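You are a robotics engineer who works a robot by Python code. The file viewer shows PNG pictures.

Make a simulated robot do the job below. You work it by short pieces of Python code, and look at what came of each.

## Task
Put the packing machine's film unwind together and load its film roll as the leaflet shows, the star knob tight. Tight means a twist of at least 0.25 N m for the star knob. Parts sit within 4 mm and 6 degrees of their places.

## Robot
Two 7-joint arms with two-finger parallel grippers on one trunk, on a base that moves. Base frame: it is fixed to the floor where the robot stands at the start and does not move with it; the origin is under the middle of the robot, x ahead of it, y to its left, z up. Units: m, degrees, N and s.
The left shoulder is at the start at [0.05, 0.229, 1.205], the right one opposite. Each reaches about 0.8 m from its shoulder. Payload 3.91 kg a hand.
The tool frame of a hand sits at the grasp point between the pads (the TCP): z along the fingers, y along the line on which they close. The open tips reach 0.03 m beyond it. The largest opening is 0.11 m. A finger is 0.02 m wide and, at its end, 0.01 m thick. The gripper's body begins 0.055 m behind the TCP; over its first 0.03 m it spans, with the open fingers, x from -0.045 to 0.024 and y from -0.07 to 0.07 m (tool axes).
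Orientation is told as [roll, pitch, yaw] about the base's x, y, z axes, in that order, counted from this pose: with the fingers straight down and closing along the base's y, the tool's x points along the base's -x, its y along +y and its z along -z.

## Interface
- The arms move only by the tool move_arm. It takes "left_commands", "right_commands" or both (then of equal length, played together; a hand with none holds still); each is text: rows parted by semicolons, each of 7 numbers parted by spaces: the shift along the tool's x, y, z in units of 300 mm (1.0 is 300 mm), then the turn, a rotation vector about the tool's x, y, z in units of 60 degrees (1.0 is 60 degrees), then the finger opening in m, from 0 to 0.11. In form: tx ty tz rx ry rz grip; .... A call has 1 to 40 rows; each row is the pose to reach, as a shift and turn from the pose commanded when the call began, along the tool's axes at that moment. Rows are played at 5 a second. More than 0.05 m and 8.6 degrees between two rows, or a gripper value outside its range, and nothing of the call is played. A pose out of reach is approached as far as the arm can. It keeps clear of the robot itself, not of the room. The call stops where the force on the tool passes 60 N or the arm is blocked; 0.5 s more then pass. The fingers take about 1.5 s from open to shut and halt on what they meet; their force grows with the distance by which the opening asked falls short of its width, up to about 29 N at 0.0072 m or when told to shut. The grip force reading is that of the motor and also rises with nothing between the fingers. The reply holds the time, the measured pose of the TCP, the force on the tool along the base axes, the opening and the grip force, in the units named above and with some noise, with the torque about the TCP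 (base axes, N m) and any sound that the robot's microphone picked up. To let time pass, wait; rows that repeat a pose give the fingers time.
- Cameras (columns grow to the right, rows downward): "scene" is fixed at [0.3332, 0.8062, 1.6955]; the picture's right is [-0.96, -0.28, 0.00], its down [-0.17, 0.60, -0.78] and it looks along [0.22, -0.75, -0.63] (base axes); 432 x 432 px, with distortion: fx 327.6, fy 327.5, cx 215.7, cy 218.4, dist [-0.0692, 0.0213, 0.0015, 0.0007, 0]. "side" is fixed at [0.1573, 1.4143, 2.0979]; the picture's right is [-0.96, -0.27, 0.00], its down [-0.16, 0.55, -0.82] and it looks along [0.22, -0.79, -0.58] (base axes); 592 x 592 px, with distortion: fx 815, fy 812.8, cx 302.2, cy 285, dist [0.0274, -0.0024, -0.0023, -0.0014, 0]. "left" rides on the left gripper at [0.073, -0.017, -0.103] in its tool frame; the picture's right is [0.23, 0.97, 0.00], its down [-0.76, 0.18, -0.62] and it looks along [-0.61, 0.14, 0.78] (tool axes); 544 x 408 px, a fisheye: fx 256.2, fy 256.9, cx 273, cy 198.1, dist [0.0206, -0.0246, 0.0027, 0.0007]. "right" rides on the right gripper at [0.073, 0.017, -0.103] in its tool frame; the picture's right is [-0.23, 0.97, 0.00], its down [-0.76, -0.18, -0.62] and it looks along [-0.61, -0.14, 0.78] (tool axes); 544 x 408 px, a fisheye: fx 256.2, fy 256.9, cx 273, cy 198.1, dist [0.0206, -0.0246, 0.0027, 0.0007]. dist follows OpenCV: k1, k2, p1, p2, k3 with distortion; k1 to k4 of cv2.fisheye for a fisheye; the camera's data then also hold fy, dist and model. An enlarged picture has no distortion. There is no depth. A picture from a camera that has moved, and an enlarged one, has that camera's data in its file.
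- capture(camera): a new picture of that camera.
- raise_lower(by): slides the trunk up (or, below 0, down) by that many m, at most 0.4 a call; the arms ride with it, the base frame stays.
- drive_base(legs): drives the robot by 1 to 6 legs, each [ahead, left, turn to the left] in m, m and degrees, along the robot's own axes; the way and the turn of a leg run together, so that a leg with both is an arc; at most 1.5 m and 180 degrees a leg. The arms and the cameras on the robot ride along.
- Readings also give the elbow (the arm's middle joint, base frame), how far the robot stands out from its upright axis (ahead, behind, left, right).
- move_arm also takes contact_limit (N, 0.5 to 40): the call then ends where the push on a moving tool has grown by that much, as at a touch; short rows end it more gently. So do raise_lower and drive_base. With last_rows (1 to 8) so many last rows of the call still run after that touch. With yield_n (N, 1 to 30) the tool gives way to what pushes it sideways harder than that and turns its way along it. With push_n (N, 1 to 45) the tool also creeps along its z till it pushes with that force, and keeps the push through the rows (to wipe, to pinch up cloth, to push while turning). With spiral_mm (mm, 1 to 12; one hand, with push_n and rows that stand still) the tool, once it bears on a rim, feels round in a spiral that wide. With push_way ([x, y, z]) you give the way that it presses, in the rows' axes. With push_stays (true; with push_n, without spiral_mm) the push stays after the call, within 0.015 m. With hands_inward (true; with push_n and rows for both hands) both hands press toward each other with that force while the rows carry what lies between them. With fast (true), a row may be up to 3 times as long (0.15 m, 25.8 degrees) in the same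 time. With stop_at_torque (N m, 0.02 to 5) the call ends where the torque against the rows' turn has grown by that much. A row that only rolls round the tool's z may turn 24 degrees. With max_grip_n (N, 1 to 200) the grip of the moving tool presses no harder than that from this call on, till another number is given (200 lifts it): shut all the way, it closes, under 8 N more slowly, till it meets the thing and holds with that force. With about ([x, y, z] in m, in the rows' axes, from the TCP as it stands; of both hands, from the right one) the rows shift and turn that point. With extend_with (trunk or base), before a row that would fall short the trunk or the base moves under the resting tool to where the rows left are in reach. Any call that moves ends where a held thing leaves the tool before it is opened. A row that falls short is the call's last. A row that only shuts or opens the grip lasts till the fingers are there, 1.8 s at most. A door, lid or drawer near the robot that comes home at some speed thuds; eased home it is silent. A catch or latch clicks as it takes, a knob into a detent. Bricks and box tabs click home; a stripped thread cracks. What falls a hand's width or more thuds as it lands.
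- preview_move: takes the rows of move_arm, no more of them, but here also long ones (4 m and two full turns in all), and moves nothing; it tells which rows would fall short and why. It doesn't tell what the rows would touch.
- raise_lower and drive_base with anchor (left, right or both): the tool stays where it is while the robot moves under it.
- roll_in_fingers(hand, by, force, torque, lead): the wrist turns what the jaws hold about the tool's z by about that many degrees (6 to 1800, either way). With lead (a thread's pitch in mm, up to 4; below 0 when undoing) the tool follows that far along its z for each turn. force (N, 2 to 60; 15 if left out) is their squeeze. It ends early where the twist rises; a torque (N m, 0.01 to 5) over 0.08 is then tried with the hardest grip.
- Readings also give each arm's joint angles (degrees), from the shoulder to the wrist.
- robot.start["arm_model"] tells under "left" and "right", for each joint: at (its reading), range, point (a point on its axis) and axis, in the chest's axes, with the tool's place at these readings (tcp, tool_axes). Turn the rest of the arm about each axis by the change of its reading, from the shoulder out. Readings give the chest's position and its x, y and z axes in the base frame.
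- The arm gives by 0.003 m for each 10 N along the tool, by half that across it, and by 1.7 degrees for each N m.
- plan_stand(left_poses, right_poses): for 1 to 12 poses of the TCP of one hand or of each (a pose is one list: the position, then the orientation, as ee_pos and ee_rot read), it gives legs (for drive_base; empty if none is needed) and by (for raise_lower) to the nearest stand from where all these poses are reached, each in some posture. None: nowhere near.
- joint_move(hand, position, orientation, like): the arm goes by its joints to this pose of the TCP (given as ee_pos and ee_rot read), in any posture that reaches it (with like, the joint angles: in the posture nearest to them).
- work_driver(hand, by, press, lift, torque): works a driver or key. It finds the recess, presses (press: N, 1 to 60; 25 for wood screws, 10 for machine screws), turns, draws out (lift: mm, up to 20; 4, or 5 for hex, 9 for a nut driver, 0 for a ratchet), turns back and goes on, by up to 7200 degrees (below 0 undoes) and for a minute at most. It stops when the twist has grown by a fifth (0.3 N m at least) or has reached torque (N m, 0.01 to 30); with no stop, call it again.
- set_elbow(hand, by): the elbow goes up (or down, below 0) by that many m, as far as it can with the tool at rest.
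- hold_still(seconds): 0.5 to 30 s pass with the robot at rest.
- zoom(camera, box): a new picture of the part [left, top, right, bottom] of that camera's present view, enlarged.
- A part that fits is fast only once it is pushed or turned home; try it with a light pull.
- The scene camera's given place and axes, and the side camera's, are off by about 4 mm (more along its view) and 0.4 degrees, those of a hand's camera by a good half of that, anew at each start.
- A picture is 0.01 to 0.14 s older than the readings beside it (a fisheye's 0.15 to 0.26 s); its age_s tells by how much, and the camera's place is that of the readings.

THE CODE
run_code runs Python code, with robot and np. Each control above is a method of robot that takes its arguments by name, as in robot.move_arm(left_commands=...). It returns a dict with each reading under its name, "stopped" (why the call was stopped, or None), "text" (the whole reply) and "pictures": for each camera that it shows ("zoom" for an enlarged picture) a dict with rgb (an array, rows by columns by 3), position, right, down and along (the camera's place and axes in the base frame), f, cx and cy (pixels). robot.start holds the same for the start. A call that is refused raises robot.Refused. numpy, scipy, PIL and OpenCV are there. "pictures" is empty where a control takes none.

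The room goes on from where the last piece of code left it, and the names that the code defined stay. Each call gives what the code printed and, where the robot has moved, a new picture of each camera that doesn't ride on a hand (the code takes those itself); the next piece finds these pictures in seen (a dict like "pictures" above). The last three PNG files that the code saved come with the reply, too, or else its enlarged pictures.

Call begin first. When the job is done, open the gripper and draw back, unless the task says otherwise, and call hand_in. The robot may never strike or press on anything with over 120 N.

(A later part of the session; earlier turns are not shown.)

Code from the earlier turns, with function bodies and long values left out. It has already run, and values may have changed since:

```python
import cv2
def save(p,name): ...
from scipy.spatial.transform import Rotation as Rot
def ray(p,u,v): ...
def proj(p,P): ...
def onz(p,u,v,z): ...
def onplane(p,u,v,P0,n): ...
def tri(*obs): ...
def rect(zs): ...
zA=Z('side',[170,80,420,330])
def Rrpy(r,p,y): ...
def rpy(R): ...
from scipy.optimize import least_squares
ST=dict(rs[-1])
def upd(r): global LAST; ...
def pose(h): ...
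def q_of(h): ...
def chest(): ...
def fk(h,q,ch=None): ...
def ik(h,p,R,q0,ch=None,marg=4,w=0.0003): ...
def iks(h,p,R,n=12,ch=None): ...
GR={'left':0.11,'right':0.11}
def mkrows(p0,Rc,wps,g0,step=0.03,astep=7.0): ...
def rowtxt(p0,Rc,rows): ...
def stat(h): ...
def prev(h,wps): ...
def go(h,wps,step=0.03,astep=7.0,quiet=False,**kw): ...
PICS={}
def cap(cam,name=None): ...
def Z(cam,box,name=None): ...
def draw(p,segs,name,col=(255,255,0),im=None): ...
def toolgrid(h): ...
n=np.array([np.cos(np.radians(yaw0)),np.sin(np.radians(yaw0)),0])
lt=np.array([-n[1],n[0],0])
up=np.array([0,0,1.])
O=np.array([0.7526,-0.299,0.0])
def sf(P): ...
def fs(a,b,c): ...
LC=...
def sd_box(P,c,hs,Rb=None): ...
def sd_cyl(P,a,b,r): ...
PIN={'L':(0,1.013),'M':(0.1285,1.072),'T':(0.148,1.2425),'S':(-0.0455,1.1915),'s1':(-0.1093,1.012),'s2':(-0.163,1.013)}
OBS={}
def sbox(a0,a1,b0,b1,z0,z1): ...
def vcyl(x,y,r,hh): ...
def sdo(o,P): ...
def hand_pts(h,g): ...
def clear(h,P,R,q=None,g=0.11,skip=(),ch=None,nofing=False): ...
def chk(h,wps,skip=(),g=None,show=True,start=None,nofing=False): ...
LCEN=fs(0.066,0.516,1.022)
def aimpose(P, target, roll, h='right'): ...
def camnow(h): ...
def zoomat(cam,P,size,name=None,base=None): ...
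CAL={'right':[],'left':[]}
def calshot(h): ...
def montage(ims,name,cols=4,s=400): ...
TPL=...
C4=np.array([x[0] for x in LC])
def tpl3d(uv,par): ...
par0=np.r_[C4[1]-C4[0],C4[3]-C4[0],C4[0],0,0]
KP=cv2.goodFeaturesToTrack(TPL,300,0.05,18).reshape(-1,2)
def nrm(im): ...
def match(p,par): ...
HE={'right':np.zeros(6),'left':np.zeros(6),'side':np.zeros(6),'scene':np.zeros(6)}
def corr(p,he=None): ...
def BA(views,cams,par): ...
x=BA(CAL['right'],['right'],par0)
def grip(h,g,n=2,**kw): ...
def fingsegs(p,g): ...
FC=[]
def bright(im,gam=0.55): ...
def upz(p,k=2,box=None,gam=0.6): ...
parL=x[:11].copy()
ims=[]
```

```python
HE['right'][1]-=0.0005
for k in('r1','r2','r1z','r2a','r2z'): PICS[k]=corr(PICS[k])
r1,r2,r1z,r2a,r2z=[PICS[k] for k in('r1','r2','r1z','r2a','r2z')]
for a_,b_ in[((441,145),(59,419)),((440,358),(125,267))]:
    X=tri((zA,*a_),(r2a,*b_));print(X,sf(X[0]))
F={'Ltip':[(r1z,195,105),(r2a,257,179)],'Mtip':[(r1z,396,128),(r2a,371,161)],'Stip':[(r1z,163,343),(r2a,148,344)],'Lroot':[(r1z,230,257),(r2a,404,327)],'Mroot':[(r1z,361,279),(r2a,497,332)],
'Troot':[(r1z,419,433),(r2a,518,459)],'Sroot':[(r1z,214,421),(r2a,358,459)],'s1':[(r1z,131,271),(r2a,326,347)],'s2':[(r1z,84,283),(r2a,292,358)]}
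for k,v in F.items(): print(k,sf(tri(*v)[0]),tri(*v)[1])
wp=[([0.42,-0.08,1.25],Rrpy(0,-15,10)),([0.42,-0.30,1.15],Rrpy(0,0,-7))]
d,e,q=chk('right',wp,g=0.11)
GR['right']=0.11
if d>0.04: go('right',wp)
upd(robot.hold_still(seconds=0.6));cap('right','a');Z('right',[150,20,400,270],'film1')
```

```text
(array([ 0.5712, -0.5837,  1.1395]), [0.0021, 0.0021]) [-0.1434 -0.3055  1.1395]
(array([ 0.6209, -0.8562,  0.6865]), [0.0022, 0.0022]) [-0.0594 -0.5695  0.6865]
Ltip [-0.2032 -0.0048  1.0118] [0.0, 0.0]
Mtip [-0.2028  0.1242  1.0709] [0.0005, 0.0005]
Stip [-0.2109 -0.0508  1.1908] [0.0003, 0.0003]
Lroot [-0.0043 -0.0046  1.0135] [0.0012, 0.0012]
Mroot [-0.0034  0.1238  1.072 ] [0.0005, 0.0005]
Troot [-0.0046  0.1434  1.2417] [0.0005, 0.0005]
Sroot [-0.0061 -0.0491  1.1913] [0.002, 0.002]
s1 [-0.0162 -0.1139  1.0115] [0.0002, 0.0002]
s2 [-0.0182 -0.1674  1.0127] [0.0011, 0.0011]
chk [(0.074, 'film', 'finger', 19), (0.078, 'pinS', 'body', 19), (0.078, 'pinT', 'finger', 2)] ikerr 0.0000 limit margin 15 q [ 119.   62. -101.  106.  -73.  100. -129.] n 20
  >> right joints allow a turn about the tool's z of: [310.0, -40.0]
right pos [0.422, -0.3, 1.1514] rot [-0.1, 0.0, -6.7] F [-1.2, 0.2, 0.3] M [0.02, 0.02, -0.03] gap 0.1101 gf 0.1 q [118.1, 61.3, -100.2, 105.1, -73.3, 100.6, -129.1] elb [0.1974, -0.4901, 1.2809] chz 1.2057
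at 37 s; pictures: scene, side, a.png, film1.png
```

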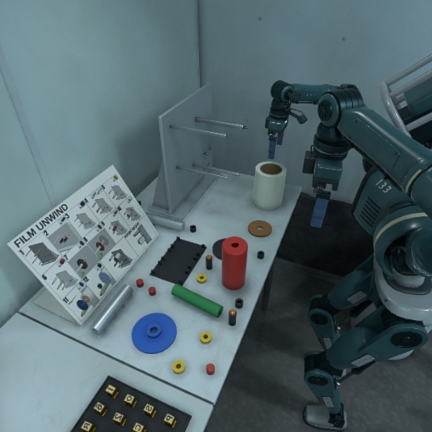

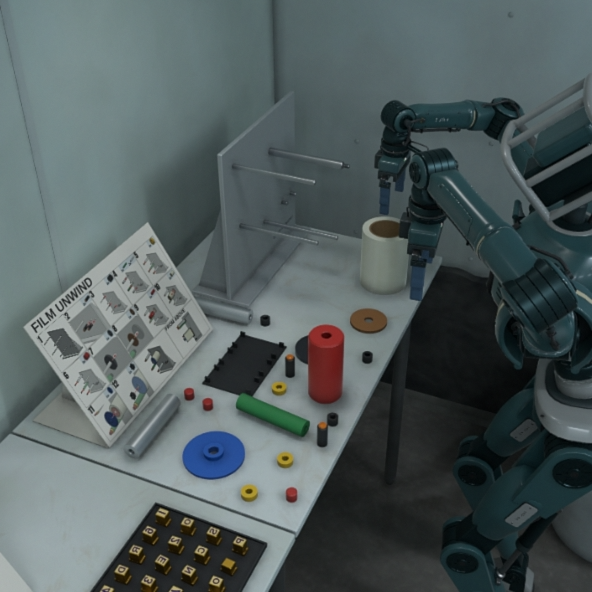

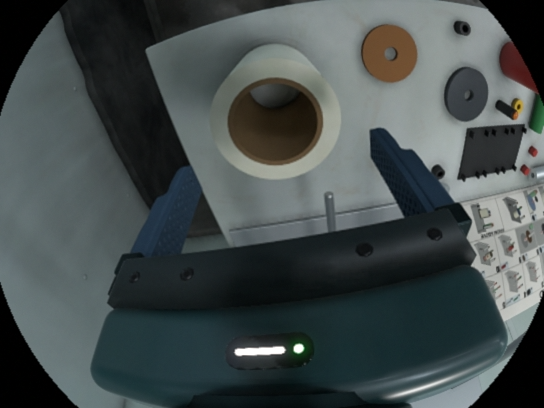

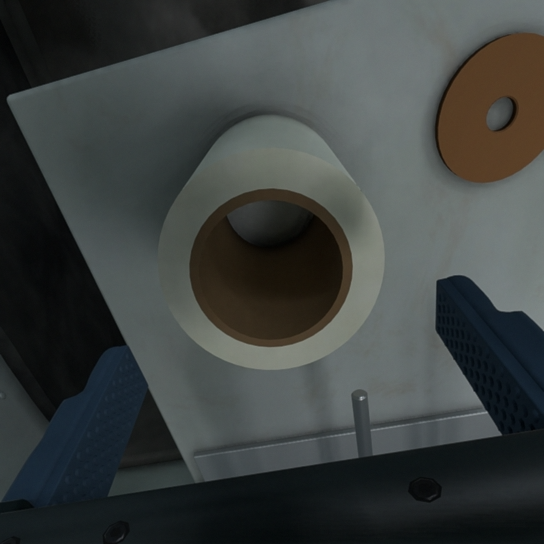

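```python
from scipy.ndimage import map_coordinates
def basis(u):
    u=np.array(u,float);u/=np.linalg.norm(u);t=np.array([0,0,1.]) if abs(u[2])<0.8 else np.array([1.,0,0])
    e1=np.cross(t,u);e1/=np.linalg.norm(e1);return u,e1,np.cross(u,e1)
def circ(c,u,r,p=None,part='all',N=48):
    # part: 'near' = arc on the camera's side, 'far' the other; returns points,tangents
    u,e1,e2=basis(u)
    if part=='all': t=np.linspace(0,2*np.pi,N,endpoint=False)
    else:
        d=p['position']-c;t0=np.arctan2(d@e2,d@e1);rho=np.hypot(d@e1,d@e2);hw=np.arccos(min(0.95,r/rho))
        t=t0+np.linspace(-hw,hw,N//2)*0.92 if part=='near' else t0+np.pi+np.linspace(-(np.pi-hw),np.pi-hw,N//2)*0.97
    return c+r*(np.outer(np.cos(t),e1)+np.outer(np.sin(t),e2)),np.outer(-np.sin(t),e1)+np.outer(np.cos(t),e2)
def sil(a,b,r,p,N=16):
    a=np.array(a);b=np.array(b);u,e1,e2=basis(b-a);d=p['position']-a
    t0=np.arctan2(d@e2,d@e1);rho=np.hypot(d@e1,d@e2);hw=np.arccos(min(0.999,r/rho));s=np.linspace(0,1,N)[:,None]
    X=np.vstack([a+(b-a)*s+r*(np.cos(t)*e1+np.sin(t)*e2) for t in(t0-hw,t0+hw)])
    return X,np.tile(u,(len(X),1))
def occl(p,X):
    # hidden by own fingers / body
    if p['cam'] not in('left','right'): return np.zeros(len(X),bool)
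    g=p.get('g',0.11);o=p['R'].T@(p['position']-p['tcp']);D=(X-p['position'])@p['R'];out=np.zeros(len(X),bool)
    for lo,hi in[([-.011,g/2+.0012,-.06],[.0105,g/2+.013,.0305]),([-.011,-g/2-.013,-.06],[.0105,-g/2-.0012,.0305]),([-.011,g/2+.003,-.06],[.011,g/2+.019,.009]),([-.011,-g/2-.019,-.06],[.011,-g/2-.003,.009]),([-.03,-.075,-.11],[.025,.075,-.047])]:
        t1=(np.array(lo)-o)/D;t2=(np.array(hi)-o)/D;tn=np.minimum(t1,t2).max(1);tf=np.maximum(t1,t2).min(1)
        out|=(tn<tf)&(tn<1)&(tf>0)
    return out
def edgefit(pics,model,x0,searches=(12,6,3,2),prior=None,name=None,thr=1.5,verbose=True,crop=True,fs_=0.7):
    x=np.array(x0,float);x00=x.copy();pics=[corr(p) for p in pics]
    ims=[cv2.GaussianBlur(255*(p['rgb'].astype(np.float32)/255)**0.6,(0,0),0.9) for p in pics]
    def pts(x,p):
        cs=model(x,p);return np.vstack([c[0] for c in cs]),np.vstack([c[1] for c in cs])
    for s in searches:
        obs=[]
        for p,im in zip(pics,ims):
            X,T=pts(x,p);uv=proj(p,X);t=proj(p,X+T*1e-4)-uv;t/=np.linalg.norm(t,axis=1)[:,None]+1e-12;nn=np.stack([-t[:,1],t[:,0]],1)
            ds=np.arange(-s-1,s+1.01,0.5);prof=0
            for k in(-1.5,0,1.5):
                Q=uv[:,None]+nn[:,None]*ds[None,:,None]+t[:,None]*k
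                prof=prof+np.stack([map_coordinates(im[...,c],[Q[...,1],Q[...,0]],order=1,mode='nearest') for c in range(3)],-1)/3
            g=np.linalg.norm(prof[:,2:]-prof[:,:-2],axis=2);dd=ds[1:-1]
            pk=(g[:,1:-1]>=g[:,2:])&(g[:,1:-1]>=g[:,:-2]);sc=np.where(pk,g[:,1:-1]*np.exp(-0.5*(dd[1:-1]/(s*0.8))**2),0)
            i=sc.argmax(1)+1;ar=np.arange(len(i));a_,b_,c_=g[ar,i-1],g[ar,i],g[ar,i+1]
            off=dd[i]+0.5*np.clip(0.5*(a_-c_)/(a_-2*b_+c_-1e-9),-1,1)
            ok=(sc.max(1)>0)&(b_>thr)&(uv.min(1)>4)&(uv[:,0]<im.shape[1]-4)&(uv[:,1]<im.shape[0]-4)&~occl(p,X)
            obs.append((ok,uv+nn*off[:,None],nn))
        def res(x,raw=False):
            r=[((proj(p,pts(x,p)[0])-e)*nn).sum(1)[ok] for p,(ok,e,nn) in zip(pics,obs)]
            if raw: return r
            return np.concatenate(r+([(x-x00)/np.array(prior)*0.5] if prior is not None else []))
        sol=least_squares(res,x,loss='cauchy',f_scale=max(fs_,s/6),x_scale=0.001);x=sol.x
    if verbose: print('fit n,medres',[(len(r),round(float(np.median(np.abs(r))),2)) if len(r) else 0 for r in res(x,True)])
    if name:
        outs=[]
        for p,(ok,e,nn) in zip(pics,obs):
            uv=proj(p,pts(x,p)[0]);Hh,Ww=p['rgb'].shape[:2];v=uv[(uv.min(1)>0)&(uv[:,0]<Ww)&(uv[:,1]<Hh)]
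            if len(v)==0: v=np.array([[0,0],[Ww,Hh]])
            c=(v.max(0)+v.min(0))/2;sz=max(np.ptp(v,axis=0).max()*1.25,70);k=500/sz
            M=np.array([[k,0,250-k*c[0]],[0,k,250-k*c[1]]]);im=bright(cv2.warpAffine(p['rgb'],M,(500,500),flags=cv2.INTER_CUBIC),0.6)
            for q,o in zip(uv*k+M[:,2],ok):
                if abs(q).max()<2000: cv2.circle(im,(int(q[0]*16),int(q[1]*16)),20,(255,255,0) if o else (255,0,255),-1,cv2.LINE_AA,4)
            outs.append(im)
        montage(outs,name,min(3,len(outs)),500)
    return x
_Z=Z
def Z(cam,box,name=None):
    p=_Z(cam,box,name)
    if cam in('left','right'): p['g']=ST[cam+'_finger_gap']
    return p
def settle(t=0.6): upd(robot.hold_still(seconds=t))
go('right',([0.35,-0.24,1.15],Rrpy(0,0,-7)));settle();Z('right',[110,50,360,300],'film2')
def m_film(x,p):
    c=np.array([x[0],x[1],x[2]]);b=np.array([x[0],x[1],x[6]])
    return [circ(c,up,x[3]),circ(c,up,x[4]),circ(c,up,x[5]),circ(b,up,x[3],p,'near'),sil(b,c,x[3],p)]
c0=tri((corr(PICS['film1']),271,267),(r2,75,49))[0];print(c0)
xf=edgefit([PICS['film1'],PICS['film2']],m_film,[*c0,0.051,0.037,0.033,0.891],name='fit');print(xf,sf(xf[:3]))
```

```text
>> right joints allow a turn about the tool's z of: [290.0, -60.0]
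right pos [0.3495, -0.2413, 1.1503] rot [-0.4, 0.2, -7.2] F [0.0, 0.3, 0.2] M [0.03, 0.03, -0.02] gap 0.1101 gf 0.1 q [121.7, 61.2, -98.8, 122.3, -66.9, 98.5, -111.3] elb [0.1934, -0.4919, 1.2904] chz 1.204
[ 0.4277 -0.3061  1.0345]
fit n,medres [(199, 0.2), (154, 0.24)]
[ 0.4294 -0.3068  1.0418  0.0593  0.0427  0.0377  0.8923] [-0.3195 -0.0491  1.0418]
at 39 s; pictures: scene, side, film2.png, fit.png
```

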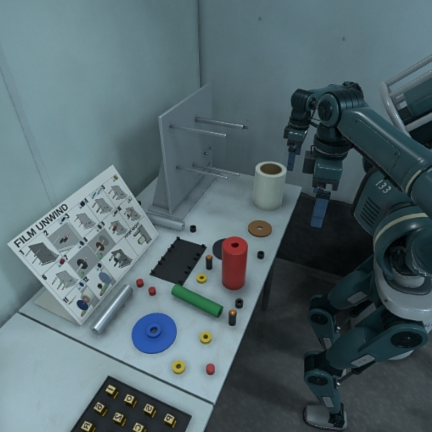

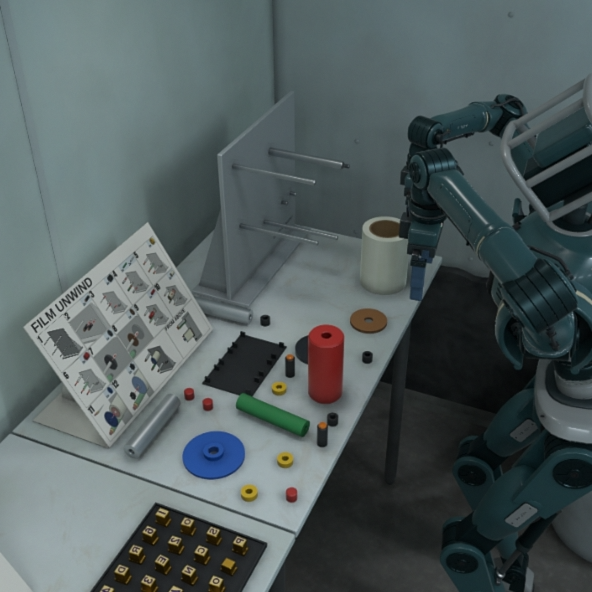

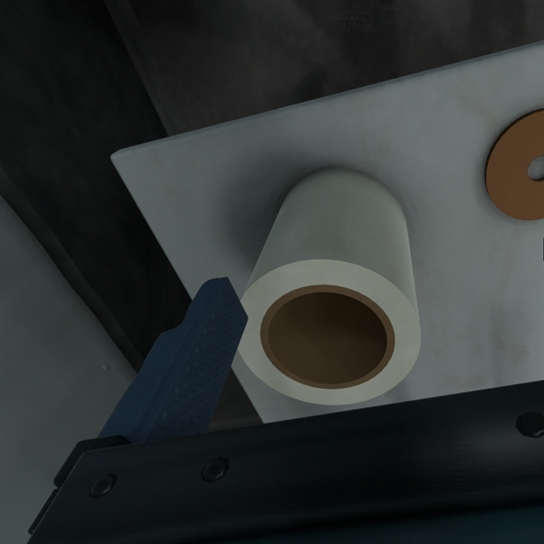

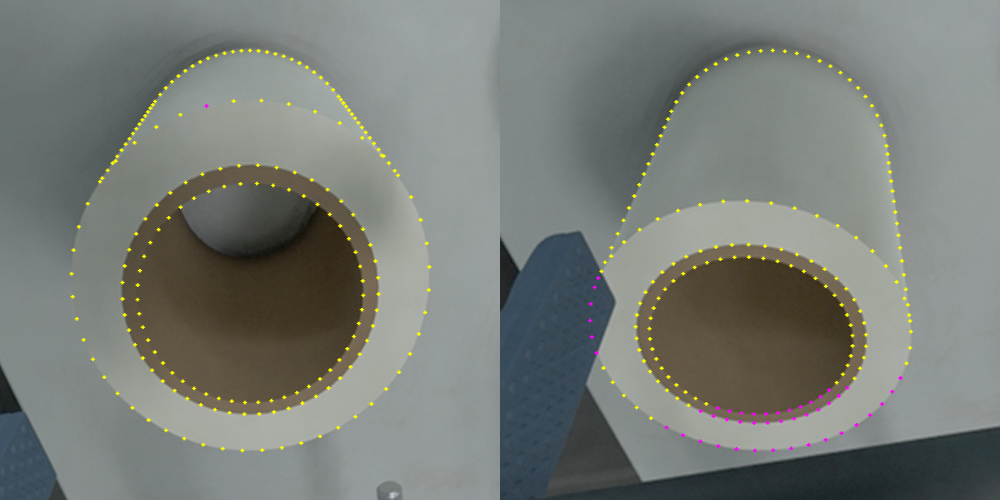

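```python
import inspect
def occl(p,X):
    if p['cam'] not in('left','right'): return np.zeros(len(X),bool)
    g=p.get('g',0.11);o=p['R'].T@(p['position']-p['tcp']);D=(X-p['position'])@p['R'];out=np.zeros(len(X),bool)
    for lo,hi in[([-.011,g/2+.0012,-.06],[.0105,g/2+.013,.0305]),([-.011,-g/2-.013,-.06],[.0105,-g/2-.0012,.0305]),([-.011,g/2+.003,-.06],[.011,g/2+.019,.009]),([-.011,-g/2-.019,-.06],[.011,-g/2-.003,.009]),([-.03,-.075,-.11],[.024,.075,-.054])]:
        t1=(np.array(lo)-o)/D;t2=(np.array(hi)-o)/D;tn=np.minimum(t1,t2).max(1);tf=np.maximum(t1,t2).min(1)
        out|=(tn<tf)&(tn<1)&(tf>0)
    return out
for pn,(u,v) in[('film2',(112,156)),('film1',(8,98)),('film1',(195,480)),('film2',(540,45))]: print(sf(onz(corr(PICS[pn]),u,v,0.892)))
O=O-0.0045*n-0.0045*lt
TZ=0.892
OBS['film']=vcyl(0.4294,-0.3068,0.06,0.151)
def setstand():
    OBS['table']=sbox(-0.435,0.2,-0.22,2.0,TZ-0.04,TZ)
    OBS['plate']=sbox(0,0.012,-0.198,0.197,0.89,1.292)
    OBS['sbase']=sbox(-0.052,0.104,-0.198,0.198,0.89,0.902)
    OBS['guss1']=sbox(0,0.1,0.155,0.175,0.89,1.0);OBS['guss2']=sbox(0,0.06,0.155,0.175,1.0,1.17)
    for k in 'LMT': OBS['pin'+k]=('cyl',fs(-0.2,*PIN[k]),fs(0,*PIN[k]),0.006)
    OBS['pinS']=('cyl',fs(-0.207,*PIN['S']),fs(0,*PIN['S']),0.01)
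    for k in('s1','s2'): OBS['pin'+k]=('cyl',fs(-0.014,*PIN[k]),fs(0,*PIN[k]),0.005)
setstand()
CVL=[([0.45,0.25,1.30],0,0,-0.03),([0.55,0.40,1.2],0,0,0.0),([0.58,0.2,1.15],0,0,0),([0.52,0.25,1.25],-50,0,0),([0.52,0.30,1.27],-100,0,0),([0.55,0.35,1.3],-150,0,0),([0.55,0.2,1.3],-80,0,0),([0.55,0.25,1.25],20,0,0)]
st=None
for P,ro,dy,dz in CVL:
    R=aimpose(np.array(P),LCEN+[0,dy,dz],ro,'left');print(P,rpy(R).round(0))
    d,e,q=chk('left',[(P,R)],start=st);st=(np.array(P),R,q)
```

```text
[-0.4293 -0.2119  0.892 ]
[-0.4273 -0.2143  0.892 ]
[-0.0116 -0.2157  0.892 ]
[-0.429   0.1247  0.892 ]
[0.45, 0.25, 1.3] [ -5. -17. -11.]
chk [(0.227, 'mand', 'finger', 7), (0.32, 'sensB', 'finger', 6), (0.33, 'pinT', 'finger', 8)] ikerr 0.0000 limit margin 12 q [ -25.  135.   51.   93.  -51.   85. -156.] n 9
[0.55, 0.4, 1.2] [ -4. -27. -36.]
chk [(0.197, 'mand', 'finger', 5), (0.246, 'sensB', 'finger', 10), (0.274, 'table', 'finger', 10)] ikerr 0.0867 limit margin 4 q [ -62.  114.   82.   93.  -85.   78. -168.] n 11
[0.58, 0.2, 1.15] [ -4. -28.  -5.]
chk [(0.108, 'mand', 'finger', 9), (0.181, 'sensA', 'finger', 10), (0.224, 'table', 'finger', 10)] ikerr 0.0715 limit margin 4 q [ -62.  138.   70.   91.  -86.   66. -137.] n 11
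[0.52, 0.25, 1.25] [-47.  -9.  26.]
chk [(0.118, 'mand', 'finger', 0), (0.2, 'sensA', 'finger', 0), (0.227, 'sensB', 'finger', 0)] ikerr 0.0000 limit margin 4 q [ -60.  117.   83.   93.  -56.   65. -128.] n 8
[0.52, 0.3, 1.27] [-75.  22.  43.]
chk [(0.17, 'mand', 'finger', 0), (0.249, 'sensB', 'finger', 0), (0.287, 'sensA', 'finger', 0)] ikerr 0.0000 limit margin 4 q [ -62.  103.   78.   97.  -32.   43. -117.] n 8
[0.55, 0.35, 1.3] [-90.  61.  54.]
chk [(0.195, 'mand', 'finger', 0), (0.271, 'sensB', 'finger', 0), (0.311, 'sensA', 'finger', 0)] ikerr 0.0000 limit margin 4 q [-59.  99.  73.  99. -26.  22. -84.] n 8
[0.55, 0.2, 1.3] [-59.  13.  51.]
chk [(0.19, 'mand', 'finger', 9), (0.297, 'sensA', 'finger', 9), (0.305, 'pinT', 'finger', 9)] ikerr 0.0000 limit margin 8 q [-47. 123.  67.  96. -54.  43. -89.] n 10
[0.55, 0.25, 1.25] [ 12. -14. -29.]
chk [(0.167, 'mand', 'finger', 17), (0.277, 'sensA', 'finger', 17), (0.282, 'pinT', 'finger', 6)] ikerr 0.0026 limit margin 4 q [ -62.  140.   89.   79.  -86.   99. -168.] n 18
at 39 s; pictures: none, as the robot has not moved
```

```python
for q,e in iks('left',np.array([0.40,0.28,1.30]),Rrpy(0,-20,0),20): print(q.round(0),e.round(2))
print()
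for q,e in iks('right',np.array([0.40,-0.28,1.30]),Rrpy(0,-20,0),20): print(q.round(0),e.round(2))
```

```text
[ 153.   57. -115.  106.  115.  -96.   45.] [0.14 0.48 1.37]
[ -12.  129.   46.  106.  -58.   87. -140.] [0.11 0.46 1.4 ]
[ 124.   59.  -78.  106.  -75.  111. -129.] [0.19 0.48 1.31]
[   1.  143.   23.  106.  -43.   73. -151.] [0.06 0.41 1.46]
[ 124.   59.  -78.  106.  105. -111.   51.] [0.19 0.48 1.31]
[ 124.   59.  -78.  106.  105. -111.   51.] [0.19 0.48 1.31]
[ -1. 140.  27. 106. 134. -76.  32.] [0.07 0.42 1.45]
[ 124.   59.  -78.  106.  -75.  111. -129.] [0.19 0.48 1.31]
[ 124.   59.  -78.  106.  105. -111.   51.] [0.19 0.48 1.31]
[ 124.   59.  -78.  106.  105. -111.   51.] [0.19 0.48 1.31]
[ -8. 132.  39. 106. 126. -83.  38.] [0.1  0.45 1.42]
[ 138.   59.  -96.  106.  109. -104.   49.] [0.17 0.48 1.33]

[ 154.   57. -115.  106.  115.  -96.   45.] [ 0.14 -0.48  1.37]
[ -12.  129.   45.  106.  -57.   87. -140.] [ 0.11 -0.46  1.4 ]
[ 124.   59.  -78.  106.  -75.  111. -129.] [ 0.19 -0.48  1.31]
[   1.  143.   23.  106.  -43.   73. -151.] [ 0.06 -0.41  1.46]
[ 124.   59.  -78.  106.  105. -111.   51.] [ 0.19 -0.48  1.31]
[ 124.   59.  -78.  106.  105. -111.   51.] [ 0.19 -0.48  1.31]
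[ -1. 140.  27. 106. 134. -76.  32.] [ 0.07 -0.42  1.45]
[ 124.   59.  -78.  106.  -75.  111. -129.] [ 0.19 -0.48  1.31]
[ 124.   59.  -78.  106.  105. -111.   51.] [ 0.19 -0.48  1.31]
[ 124.   59.  -78.  106.  105. -111.   51.] [ 0.19 -0.48  1.31]
[ -8. 132.  39. 106. 126. -83.  38.] [ 0.1  -0.45  1.42]
[ 138.   59.  -96.  106.  109. -104.   49.] [ 0.17 -0.48  1.33]
at 39 s; pictures: none, as the robot has not moved
```

```python
def jchk(h,q1,skip=()):
    q0=q_of(h);w=[];zs=[]
    for s in np.linspace(0,1,21):
        q=q0+(np.array(q1)-q0)*s;P,R,pts=fk(h,q);w.append(clear(h,P,R,q,GR[h],skip)[0]+(round(s,2),));zs.append(P)
    zs=np.array(zs);print('jchk',min(w),'tcp range',zs.min(0).round(2),zs.max(0).round(2));return min(w)[0]
def jmove(h,P,R,like,dmin=0.05):
    q,e,ea,_=ik(h,np.array(P),R,np.array(like,float));print('ik',q.round(0),round(e,4))
    if e>0.002 or jchk(h,q)<dmin: print('NOT MOVED');return
    upd(robot.joint_move(hand=h,position=[float(v) for v in P],orientation=[float(v) for v in rpy(R)],like=[float(v) for v in q]));stat(h)
jmove('left',[0.42,0.28,1.30],Rrpy(0,-20,-8),[124,55,-85,100,-75,100,-129])
CVL=[([0.45,0.25,1.30],0,0,-0.05),([0.55,0.40,1.2],0,0,-0.05),([0.58,0.22,1.15],0,0,-0.05),([0.52,0.25,1.25],-50,0,-0.05),([0.52,0.30,1.27],-100,0,0),([0.55,0.35,1.3],-150,0,0),([0.55,0.2,1.3],-80,0,0),([0.55,0.25,1.25],10,0,-0.05)]
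st=None
for P,ro,dy,dz in CVL:
    R=aimpose(np.array(P),LCEN+[0,dy,dz],ro,'left');print(P,rpy(R).round(0))
    d,e,q=chk('left',[(P,R)],start=st);st=(np.array(P),R,q)
```

```text
ik [ 127.   58.  -84.  102.  -74.  106. -140.] 0.0
jchk (0.225, 'mand', 'finger', np.float64(0.9)) tcp range [0.28 0.21 1.25] [0.42 0.39 1.31]
Traceback (most recent call last):
  File "code24", line 11, in <module>
    jmove('left',[0.42,0.28,1.30],Rrpy(0,-20,-8),[124,55,-85,100,-75,100,-129])
    ~~~~~^^^^^^^^^^^^^^^^^^^^^^^^^^^^^^^^^^^^^^^^^^^^^^^^^^^^^^^^^^^^^^^^^^^^^^
  File "code24", line 10, in jmove
    upd(robot.joint_move(hand=h,position=[float(v) for v in P],orientation=[float(v) for v in rpy(R)],like=[float(v) for v in q]));stat(h)
        ~~~~~~~~~~~~~~~~^^^^^^^^^^^^^^^^^^^^^^^^^^^^^^^^^^^^^^^^^^^^^^^^^^^^^^^^^^^^^^^^^^^^^^^^^^^^^^^^^^^^^^^^^^^^^^^^^^^^^^^^^
Refused: it found no way there; nothing moved
at 39 s; pictures: scene, side
```

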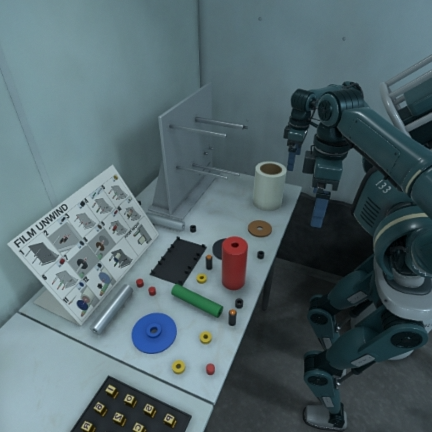

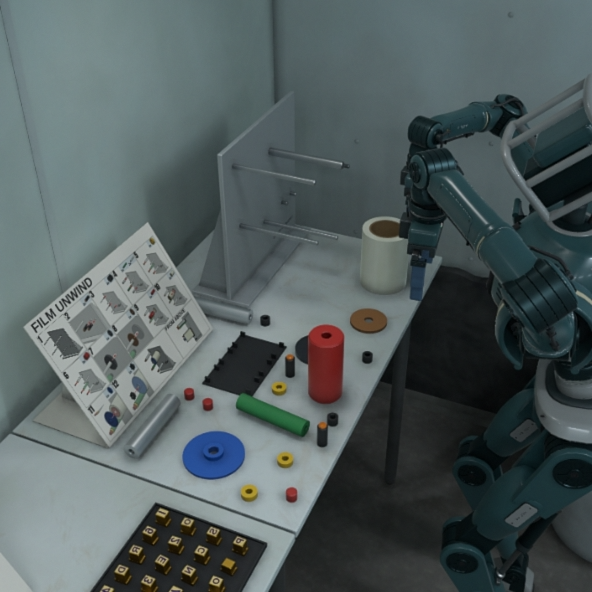

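```python
for P,R in [([0.45,0.28,1.22],Rrpy(0,-30,-8)),([0.42,0.33,1.24],Rrpy(0,-35,0))]:
    try:
        jmove('left',P,R,[115,50,-88,105,-80,85,-129]);break
    except robot.Refused as e: print(e)
```

```text
ik [ 118.   66.  -87.  115.  -87.   88. -138.] 0.0
jchk (0.148, 'mand', 'finger', np.float64(1.0)) tcp range [0.28 0.21 1.21] [0.45 0.39 1.3 ]
left pos [0.4503, 0.2778, 1.2208] rot [0.3, -30.0, -8.2] F [0.1, -0.2, -0.1] M [0.01, -0.03, -0.01] gap 0.1098 gf 0.1 q [117.8, 66.3, -86.9, 115.2, -87.6, 88.7, -138.2] elb [0.1787, 0.5052, 1.2709] chz 1.2045
at 44 s; pictures: scene, side
```

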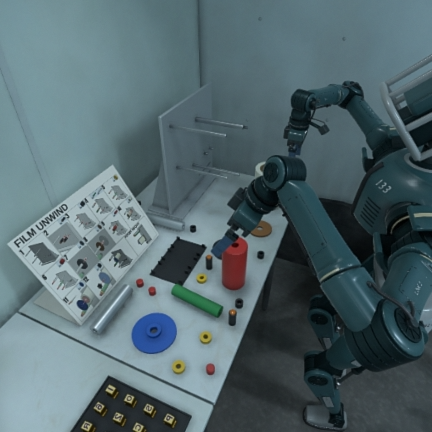

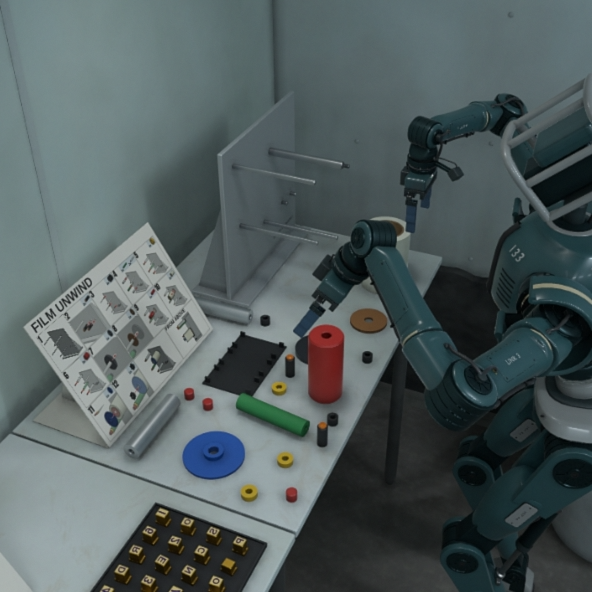

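```python
def upd(r):
    global LAST
    LAST=r
    for k,v in r.items():
        if k not in('pictures',): ST[k]=v
    if r.get('stopped'): print('STOPPED:',r['stopped'])
    for ln in r['text'].split('\n'):
        key=ln.split(':')[0]
        if not(key.startswith(('left_','right_')) or 'joints allow' in key or key in('clock','trunk travel left (down, up)','robot x, y, heading','stands out','chest position','chest axes')) and ln.strip():
            print('  >>',ln)
    return r
calshot('left')
CVL=[([0.55,0.38,1.2],0,0,-0.06),([0.60,0.22,1.16],0,0,-0.06),([0.52,0.25,1.25],-50,0,-0.05),([0.52,0.30,1.27],-100,0,-0.02),([0.55,0.33,1.3],-140,0,0),([0.55,0.2,1.3],-80,0,0),([0.58,0.25,1.25],-20,0,-0.06)]
for P,ro,dy,dz in CVL:
    R=aimpose(np.array(P),LCEN+[0,dy,dz],ro,'left')
    d,e,q=chk('left',[(P,R)])
    if d<0.05 or e>0.005: print('skip');continue
    go('left',(P,R));calshot('left')
montage(CAL['left'],'m',4,320)
for z in CAL['left']:
    z['m']=match(z,parL);print(len(z['m'][0]),end=' ')
x=BA(CAL['left'],['left'],parL);print(x[:11],x[11:14]*1000,np.degrees(x[14:17]))
xb=BA(CAL['left']+CAL['right'],['left','right'],parL);print(xb[:11],xb[11:14]*1000,np.degrees(xb[14:17]),xb[17:20]*1000,np.degrees(xb[20:23]))
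```

```text
chk [(0.15, 'mand', 'finger', 0), (0.24, 'sensB', 'finger', 4), (0.273, 'table', 'finger', 7)] ikerr 0.0749 limit margin 4 q [  97.   59.  -68.   87.  -90.   96. -168.] n 8
skip
chk [(0.116, 'mand', 'finger', 5), (0.196, 'sensA', 'finger', 8), (0.232, 'table', 'finger', 8)] ikerr 0.0000 limit margin 18 q [ 106.   37.  -91.   72.  -84.   85. -154.] n 9
left pos [0.5989, 0.222, 1.1582] rot [-5.3, -16.5, -8.3] F [0.2, 0.0, 0.3] M [0.01, 0.0, 0.01] gap 0.1098 gf 0.0 q [105.7, 37.5, -91.1, 72.3, -83.4, 84.7, -153.7] elb [0.3, 0.4022, 1.277] chz 1.2042
chk [(0.131, 'mand', 'finger', 0), (0.211, 'sensA', 'finger', 0), (0.234, 'sensB', 'finger', 2)] ikerr 0.0000 limit margin 22 q [ 107.   60.  -79.   89.  -62.   76. -123.] n 8
left pos [0.5212, 0.2502, 1.2494] rot [-43.7, -4.8, 25.7] F [0.3, -0.2, -0.3] M [0.01, -0.02, 0.03] gap 0.1098 gf 0.0 q [105.1, 60.2, -77.3, 89.2, -62.7, 76.0, -122.4] elb [0.2148, 0.4869, 1.2558] chz 1.2042
chk [(0.17, 'mand', 'finger', 0), (0.249, 'sensB', 'finger', 0), (0.289, 'sensA', 'finger', 0)] ikerr 0.0000 limit margin 42 q [  95.   77.  -74.   96.  -43.   48. -108.] n 8
left pos [0.5185, 0.301, 1.2722] rot [-72.6, 22.8, 43.9] F [0.2, 1.3, -0.6] M [-0.01, 0.01, 0.0] gap 0.1098 gf 0.1 q [98.0, 76.6, -76.9, 96.3, -42.2, 48.4, -108.3] elb [0.1369, 0.5271, 1.2184] chz 1.2003
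chk [(0.196, 'mand', 'finger', 0), (0.273, 'sensB', 'finger', 0), (0.314, 'sensA', 'finger', 0)] ikerr 0.0000 limit margin 45 q [ 99.  79. -81.  99. -42.  27. -78.] n 7
left pos [0.5498, 0.329, 1.2995] rot [-86.4, 53.6, 54.1] F [0.1, 0.5, 0.8] M [0.0, 0.03, 0.01] gap 0.1098 gf 0.1 q [97.2, 79.0, -78.9, 98.7, -41.7, 26.8, -77.7] elb [0.1271, 0.5287, 1.2118] chz 1.2003
chk [(0.19, 'mand', 'finger', 8), (0.297, 'sensA', 'finger', 8), (0.302, 'sensB', 'body', 0)] ikerr 0.0000 limit margin 45 q [113.  58. -85.  95. -69.  53. -81.] n 9
left pos [0.5515, 0.2005, 1.3004] rot [-58.8, 12.7, 51.2] F [0.1, 0.2, -0.4] M [0.02, 0.01, -0.01] gap 0.1098 gf 0.2 q [112.3, 58.0, -84.0, 94.8, -69.0, 54.2, -81.9] elb [0.2163, 0.4802, 1.2699] chz 1.2009
chk [(0.186, 'mand', 'finger', 2), (0.285, 'sensB', 'finger', 7), (0.292, 'pinT', 'finger', 5)] ikerr 0.0000 limit margin 17 q [ 113.   36.  -87.   55.  -68.   98. -154.] n 12
left pos [0.5775, 0.25, 1.249] rot [-20.2, -8.0, 2.0] F [-0.2, 0.4, 0.1] M [0.01, 0.01, -0.01] gap 0.1098 gf 0.0 q [113.6, 36.3, -88.2, 56.0, -67.0, 97.9, -153.5] elb [0.2916, 0.3947, 1.304] chz 1.1982
223 116 164 174 194 170 149 mrad mean [-0.6  -0.21] sd [0.57 0.18]
mrad mean [-1.13  0.15] sd [0.46 0.36]
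mrad mean [ 0.13 -0.41] sd [0.26 0.17]
mrad mean [0.27 1.84] sd [0.41 0.45]
mrad mean [ 1.19 -1.23] sd [0.41 0.3 ]
mrad mean [-1.93  0.2 ] sd [0.38 0.3 ]
mrad mean [ 2.18 -0.35] sd [0.43 0.23]
[-0.0491 -0.4191  0.0181 -0.144   0.0188 -0.252   0.9921  0.404   1.1417
  0.0105  0.0118] [ 0.5517 -6.4671 -0.3206] [ 0.3907 -0.1785 -1.3121]
mrad mean [-1.55  1.43] sd [0.32 0.31]
mrad mean [-0.94  0.5 ] sd [0.4  0.77]
mrad mean [0.41 0.07] sd [0.36 0.13]
mrad mean [-0.12  1.09] sd [0.14 0.47]
mrad mean [ 1.18 -2.52] sd [0.38 0.2 ]
mrad mean [-2.33  0.05] sd [0.34 0.21]
mrad mean [ 3.28 -0.63] sd [0.41 0.38]
mrad mean [0.08 0.13] sd [0.38 0.36]
mrad mean [0.62 1.84] sd [0.25 0.26]
mrad mean [ 0.84 -0.6 ] sd [0.28 0.51]
mrad mean [-1.42 -2.67] sd [0.42 0.09]
mrad mean [0.04 2.29] sd [0.14 0.39]
mrad mean [-1.17 -0.17] sd [0.18 0.47]
mrad mean [0.41 0.88] sd [0.27 0.38]
mrad mean [ 0.5  -1.68] sd [0.37 0.18]
[-0.057  -0.416   0.0047 -0.1403  0.0248 -0.2494  0.9906  0.4     1.1463
  0.0057  0.0127] [ 2.1276 -0.5388  1.2443] [ 0.075  -0.3062 -0.0604] [ 5.6731 -3.0776 -2.2468] [ 0.0307 -0.0792  0.1415]
at 60 s; pictures: scene, side, m.png
```

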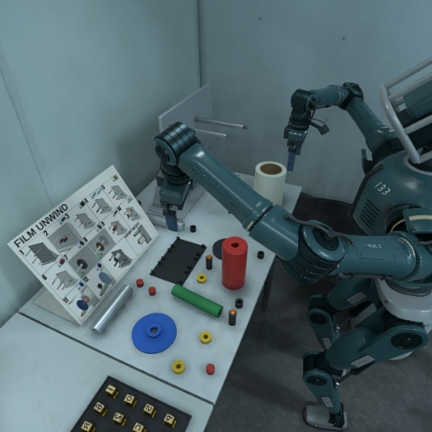

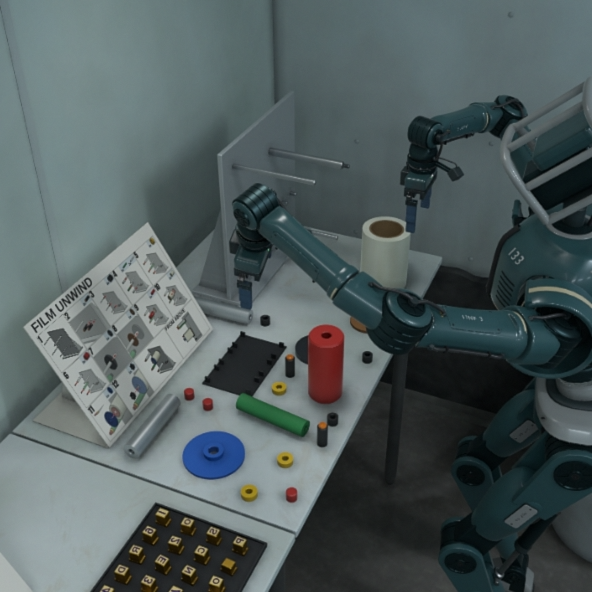

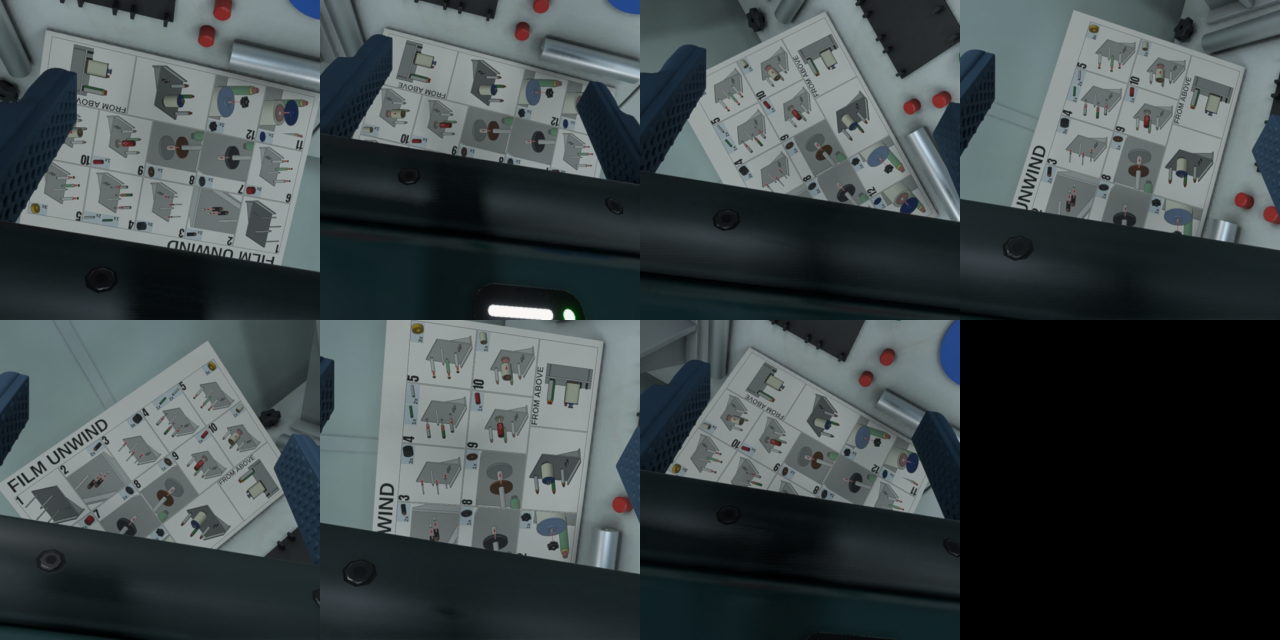

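```python
HE['left']=xb[11:17].copy()
go('left',([0.58,0.22,1.20],Rrpy(0,-10,0)))
FL=[]
for g in(0.09,0.06,0.02):
    grip('left',g,4);settle()
    z=Z('left',[190,90,370,270] if g<0.07 else [160,60,400,300]);FL.append(z)
ims=[]
for z in FL[1:]:
    u=upz(corr(z),3,(50,130,480,330),0.45);ims.append(draw(u,fingsegs(u,z['g']),None))
save(np.vstack(ims),'f1.png')
u=upz(corr(FL[0]),2.4,(0,150,540,400),0.45);draw(u,fingsegs(u,FL[0]['g']),'f2')
```

```text
left pos [0.578, 0.2203, 1.1997] rot [0.1, -9.8, -0.2] F [0.5, -0.7, 0.4] M [-0.04, -0.01, 0.01] gap 0.1098 gf 0.1 q [114.0, 31.7, -95.9, 66.7, -79.6, 96.3, -145.1] elb [0.2993, 0.3733, 1.3054] chz 1.1982
at 67 s; pictures: scene, side, f1.png, f2.png
```

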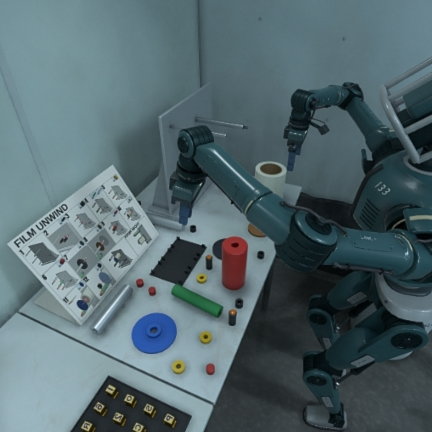

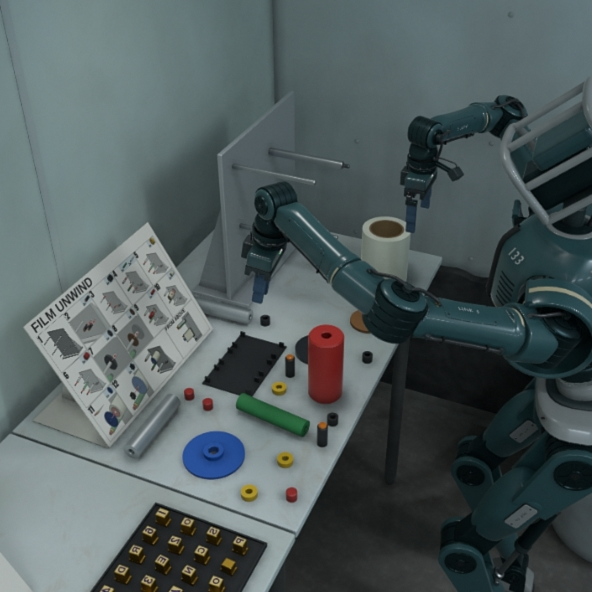

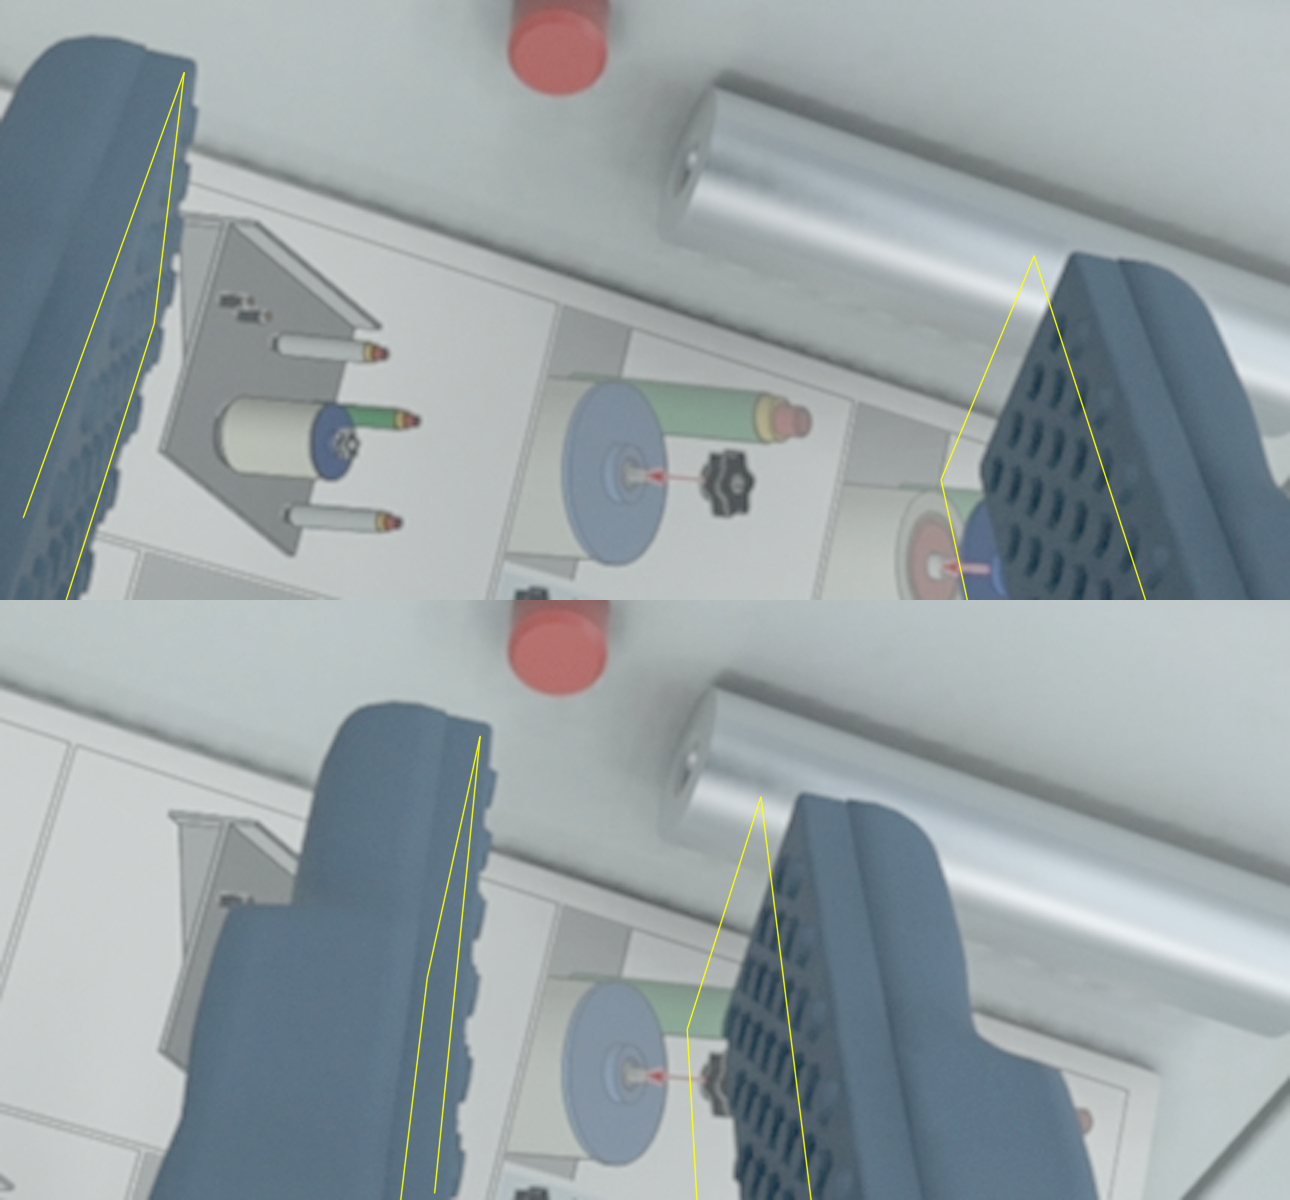

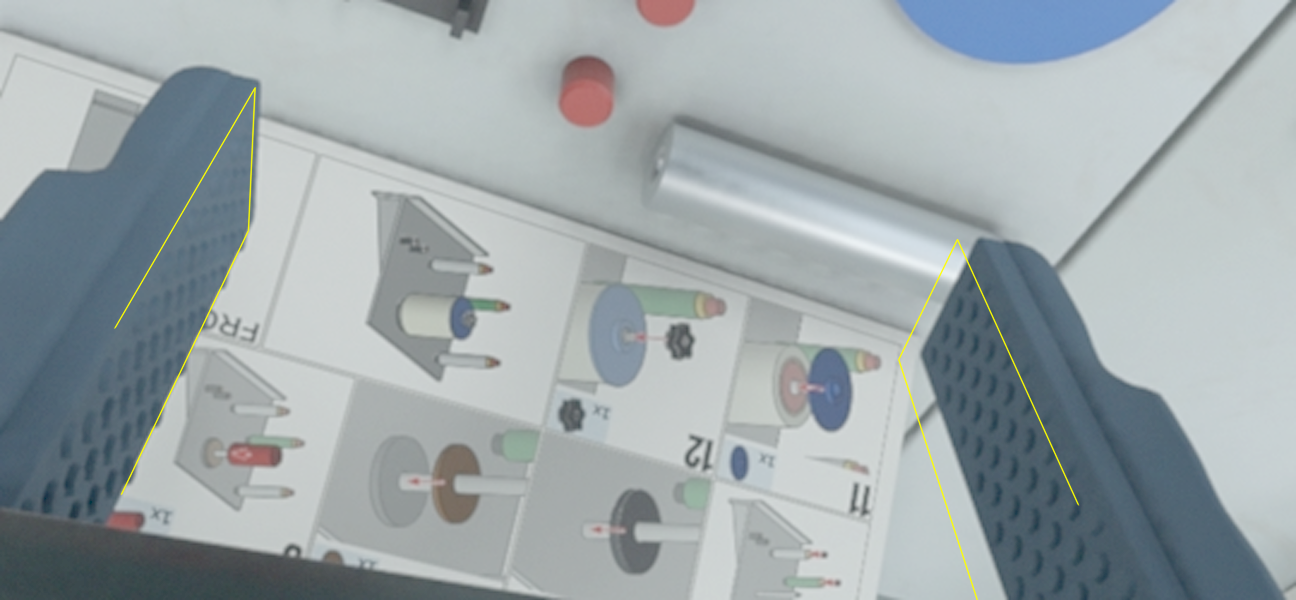

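```python
def unz(k,b,u,v): return ((u+0.5)/k-0.5+b[0],(v+0.5)/k-0.5+b[1])
b3=(50,130);b2=(0,150)
FO=[(FL[1],-1,1,unz(3,b3,197,61)),(FL[1],1,1,unz(3,b3,1072,252)),(FL[1],1,-1,unz(3,b3,979,468)),
(FL[2],-1,1,unz(3,b3,492,124)),(FL[2],1,1,unz(3,b3,800,193)),(FL[2],1,-1,unz(3,b3,724,420)),
(FL[0],-1,1,unz(2.4,b2,260,81)),(FL[0],-1,-1,unz(2.4,b2,254,222)),(FL[0],1,1,unz(2.4,b2,978,238)),(FL[0],1,-1,unz(2.4,b2,921,354)),
(FC[0],-1,1,unz(3,b3,218,261)),(FC[0],-1,-1,unz(3,b3,301,472)),(FC[0],1,1,unz(3,b3,1075,83)),(FC[1],-1,1,unz(3,b3,484,207)),(FC[1],1,1,unz(3,b3,787,143))]
cams=['left','right'];views=CAL['left']+CAL['right']
def res(x,split=False):
    o1=[];o2=[]
    for z in views:
        i=cams.index(z['cam']);o=((proj(corr(z,x[11+6*i:17+6*i]),tpl3d(KP[z['m'][0]],x[:11]))-z['m'][1])/z['f']*1000)
        m=o.mean(0);o1.append(np.r_[m/1.3,(o-m).ravel()/np.sqrt(len(o))/0.25])
    for z,sy,sx,uv in FO:
        i=cams.index(z['cam']);P=z['tcp']+z['R']@[sx*x[23],sy*(z['g']/2+x[24]),x[25]]
        o2.append((proj(corr(z,x[11+6*i:17+6*i]),P)[0]-uv)/z['f']*1000)
    if split: return o1,np.array(o2)
    return np.r_[np.concatenate(o1),np.concatenate(o2)/1.0,(x[11:23].reshape(-1,6)/[.0025,.0025,.0025,.004,.004,.004]).ravel(),(x[25]-0.0298)/0.0003]
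s=least_squares(res,np.r_[xb,0.0097,0.0008,0.03],x_scale=0.001);x=s.x
o1,o2=res(x,True);print(np.array([o[:2]*1.3 for o in o1]).round(1).T);print(o2.round(1).T)
print(x[11:14]*1000,np.degrees(x[14:17]),x[17:20]*1000,np.degrees(x[20:23]),x[23:])
print(np.sqrt(np.diag(np.linalg.inv(s.jac.T@s.jac)))[11:]*1000)
HE['left']=x[11:17].copy();HE['right']=x[17:23].copy();parL=x[:11].copy()
```

```text
[[-1.7  0.3  0.5 -0.1  1.4 -2.3  3.7  1.2  0.5  1.  -1.2  0.9 -0.9  0.6
   0.5]
 [ 1.7  0.4  0.3  1.1 -2.8 -0.2 -0.2  0.9  1.7 -1.3 -2.5  2.6 -0.  -0.
  -2.3]]
[[-0.7  0.4  0.2  0.2  0.1  0.6  0.5 -0.7  0.2 -1.2  0.  -0.  -0.3  0.3
  -0.6]
 [ 0.2  0.1  0.8  1.  -0.  -0.6  0.2 -1.1 -0.6 -0.1  0.7  0.8 -0.7 -0.4
  -0.2]]
[ 0.4621 -2.6486  0.9719] [-0.0708 -0.1553 -0.1719] [ 4.6394 -4.2259 -2.4666] [ 0.0378 -0.0049  0.0489] [0.0097 0.001  0.0298]
[0.209  0.1409 0.4228 0.875  0.8513 0.8    0.2724 0.1612 0.4561 0.8385
 0.6654 0.9397 0.0541 0.0814 0.2727]
at 67 s; pictures: none, as the robot has not moved
```

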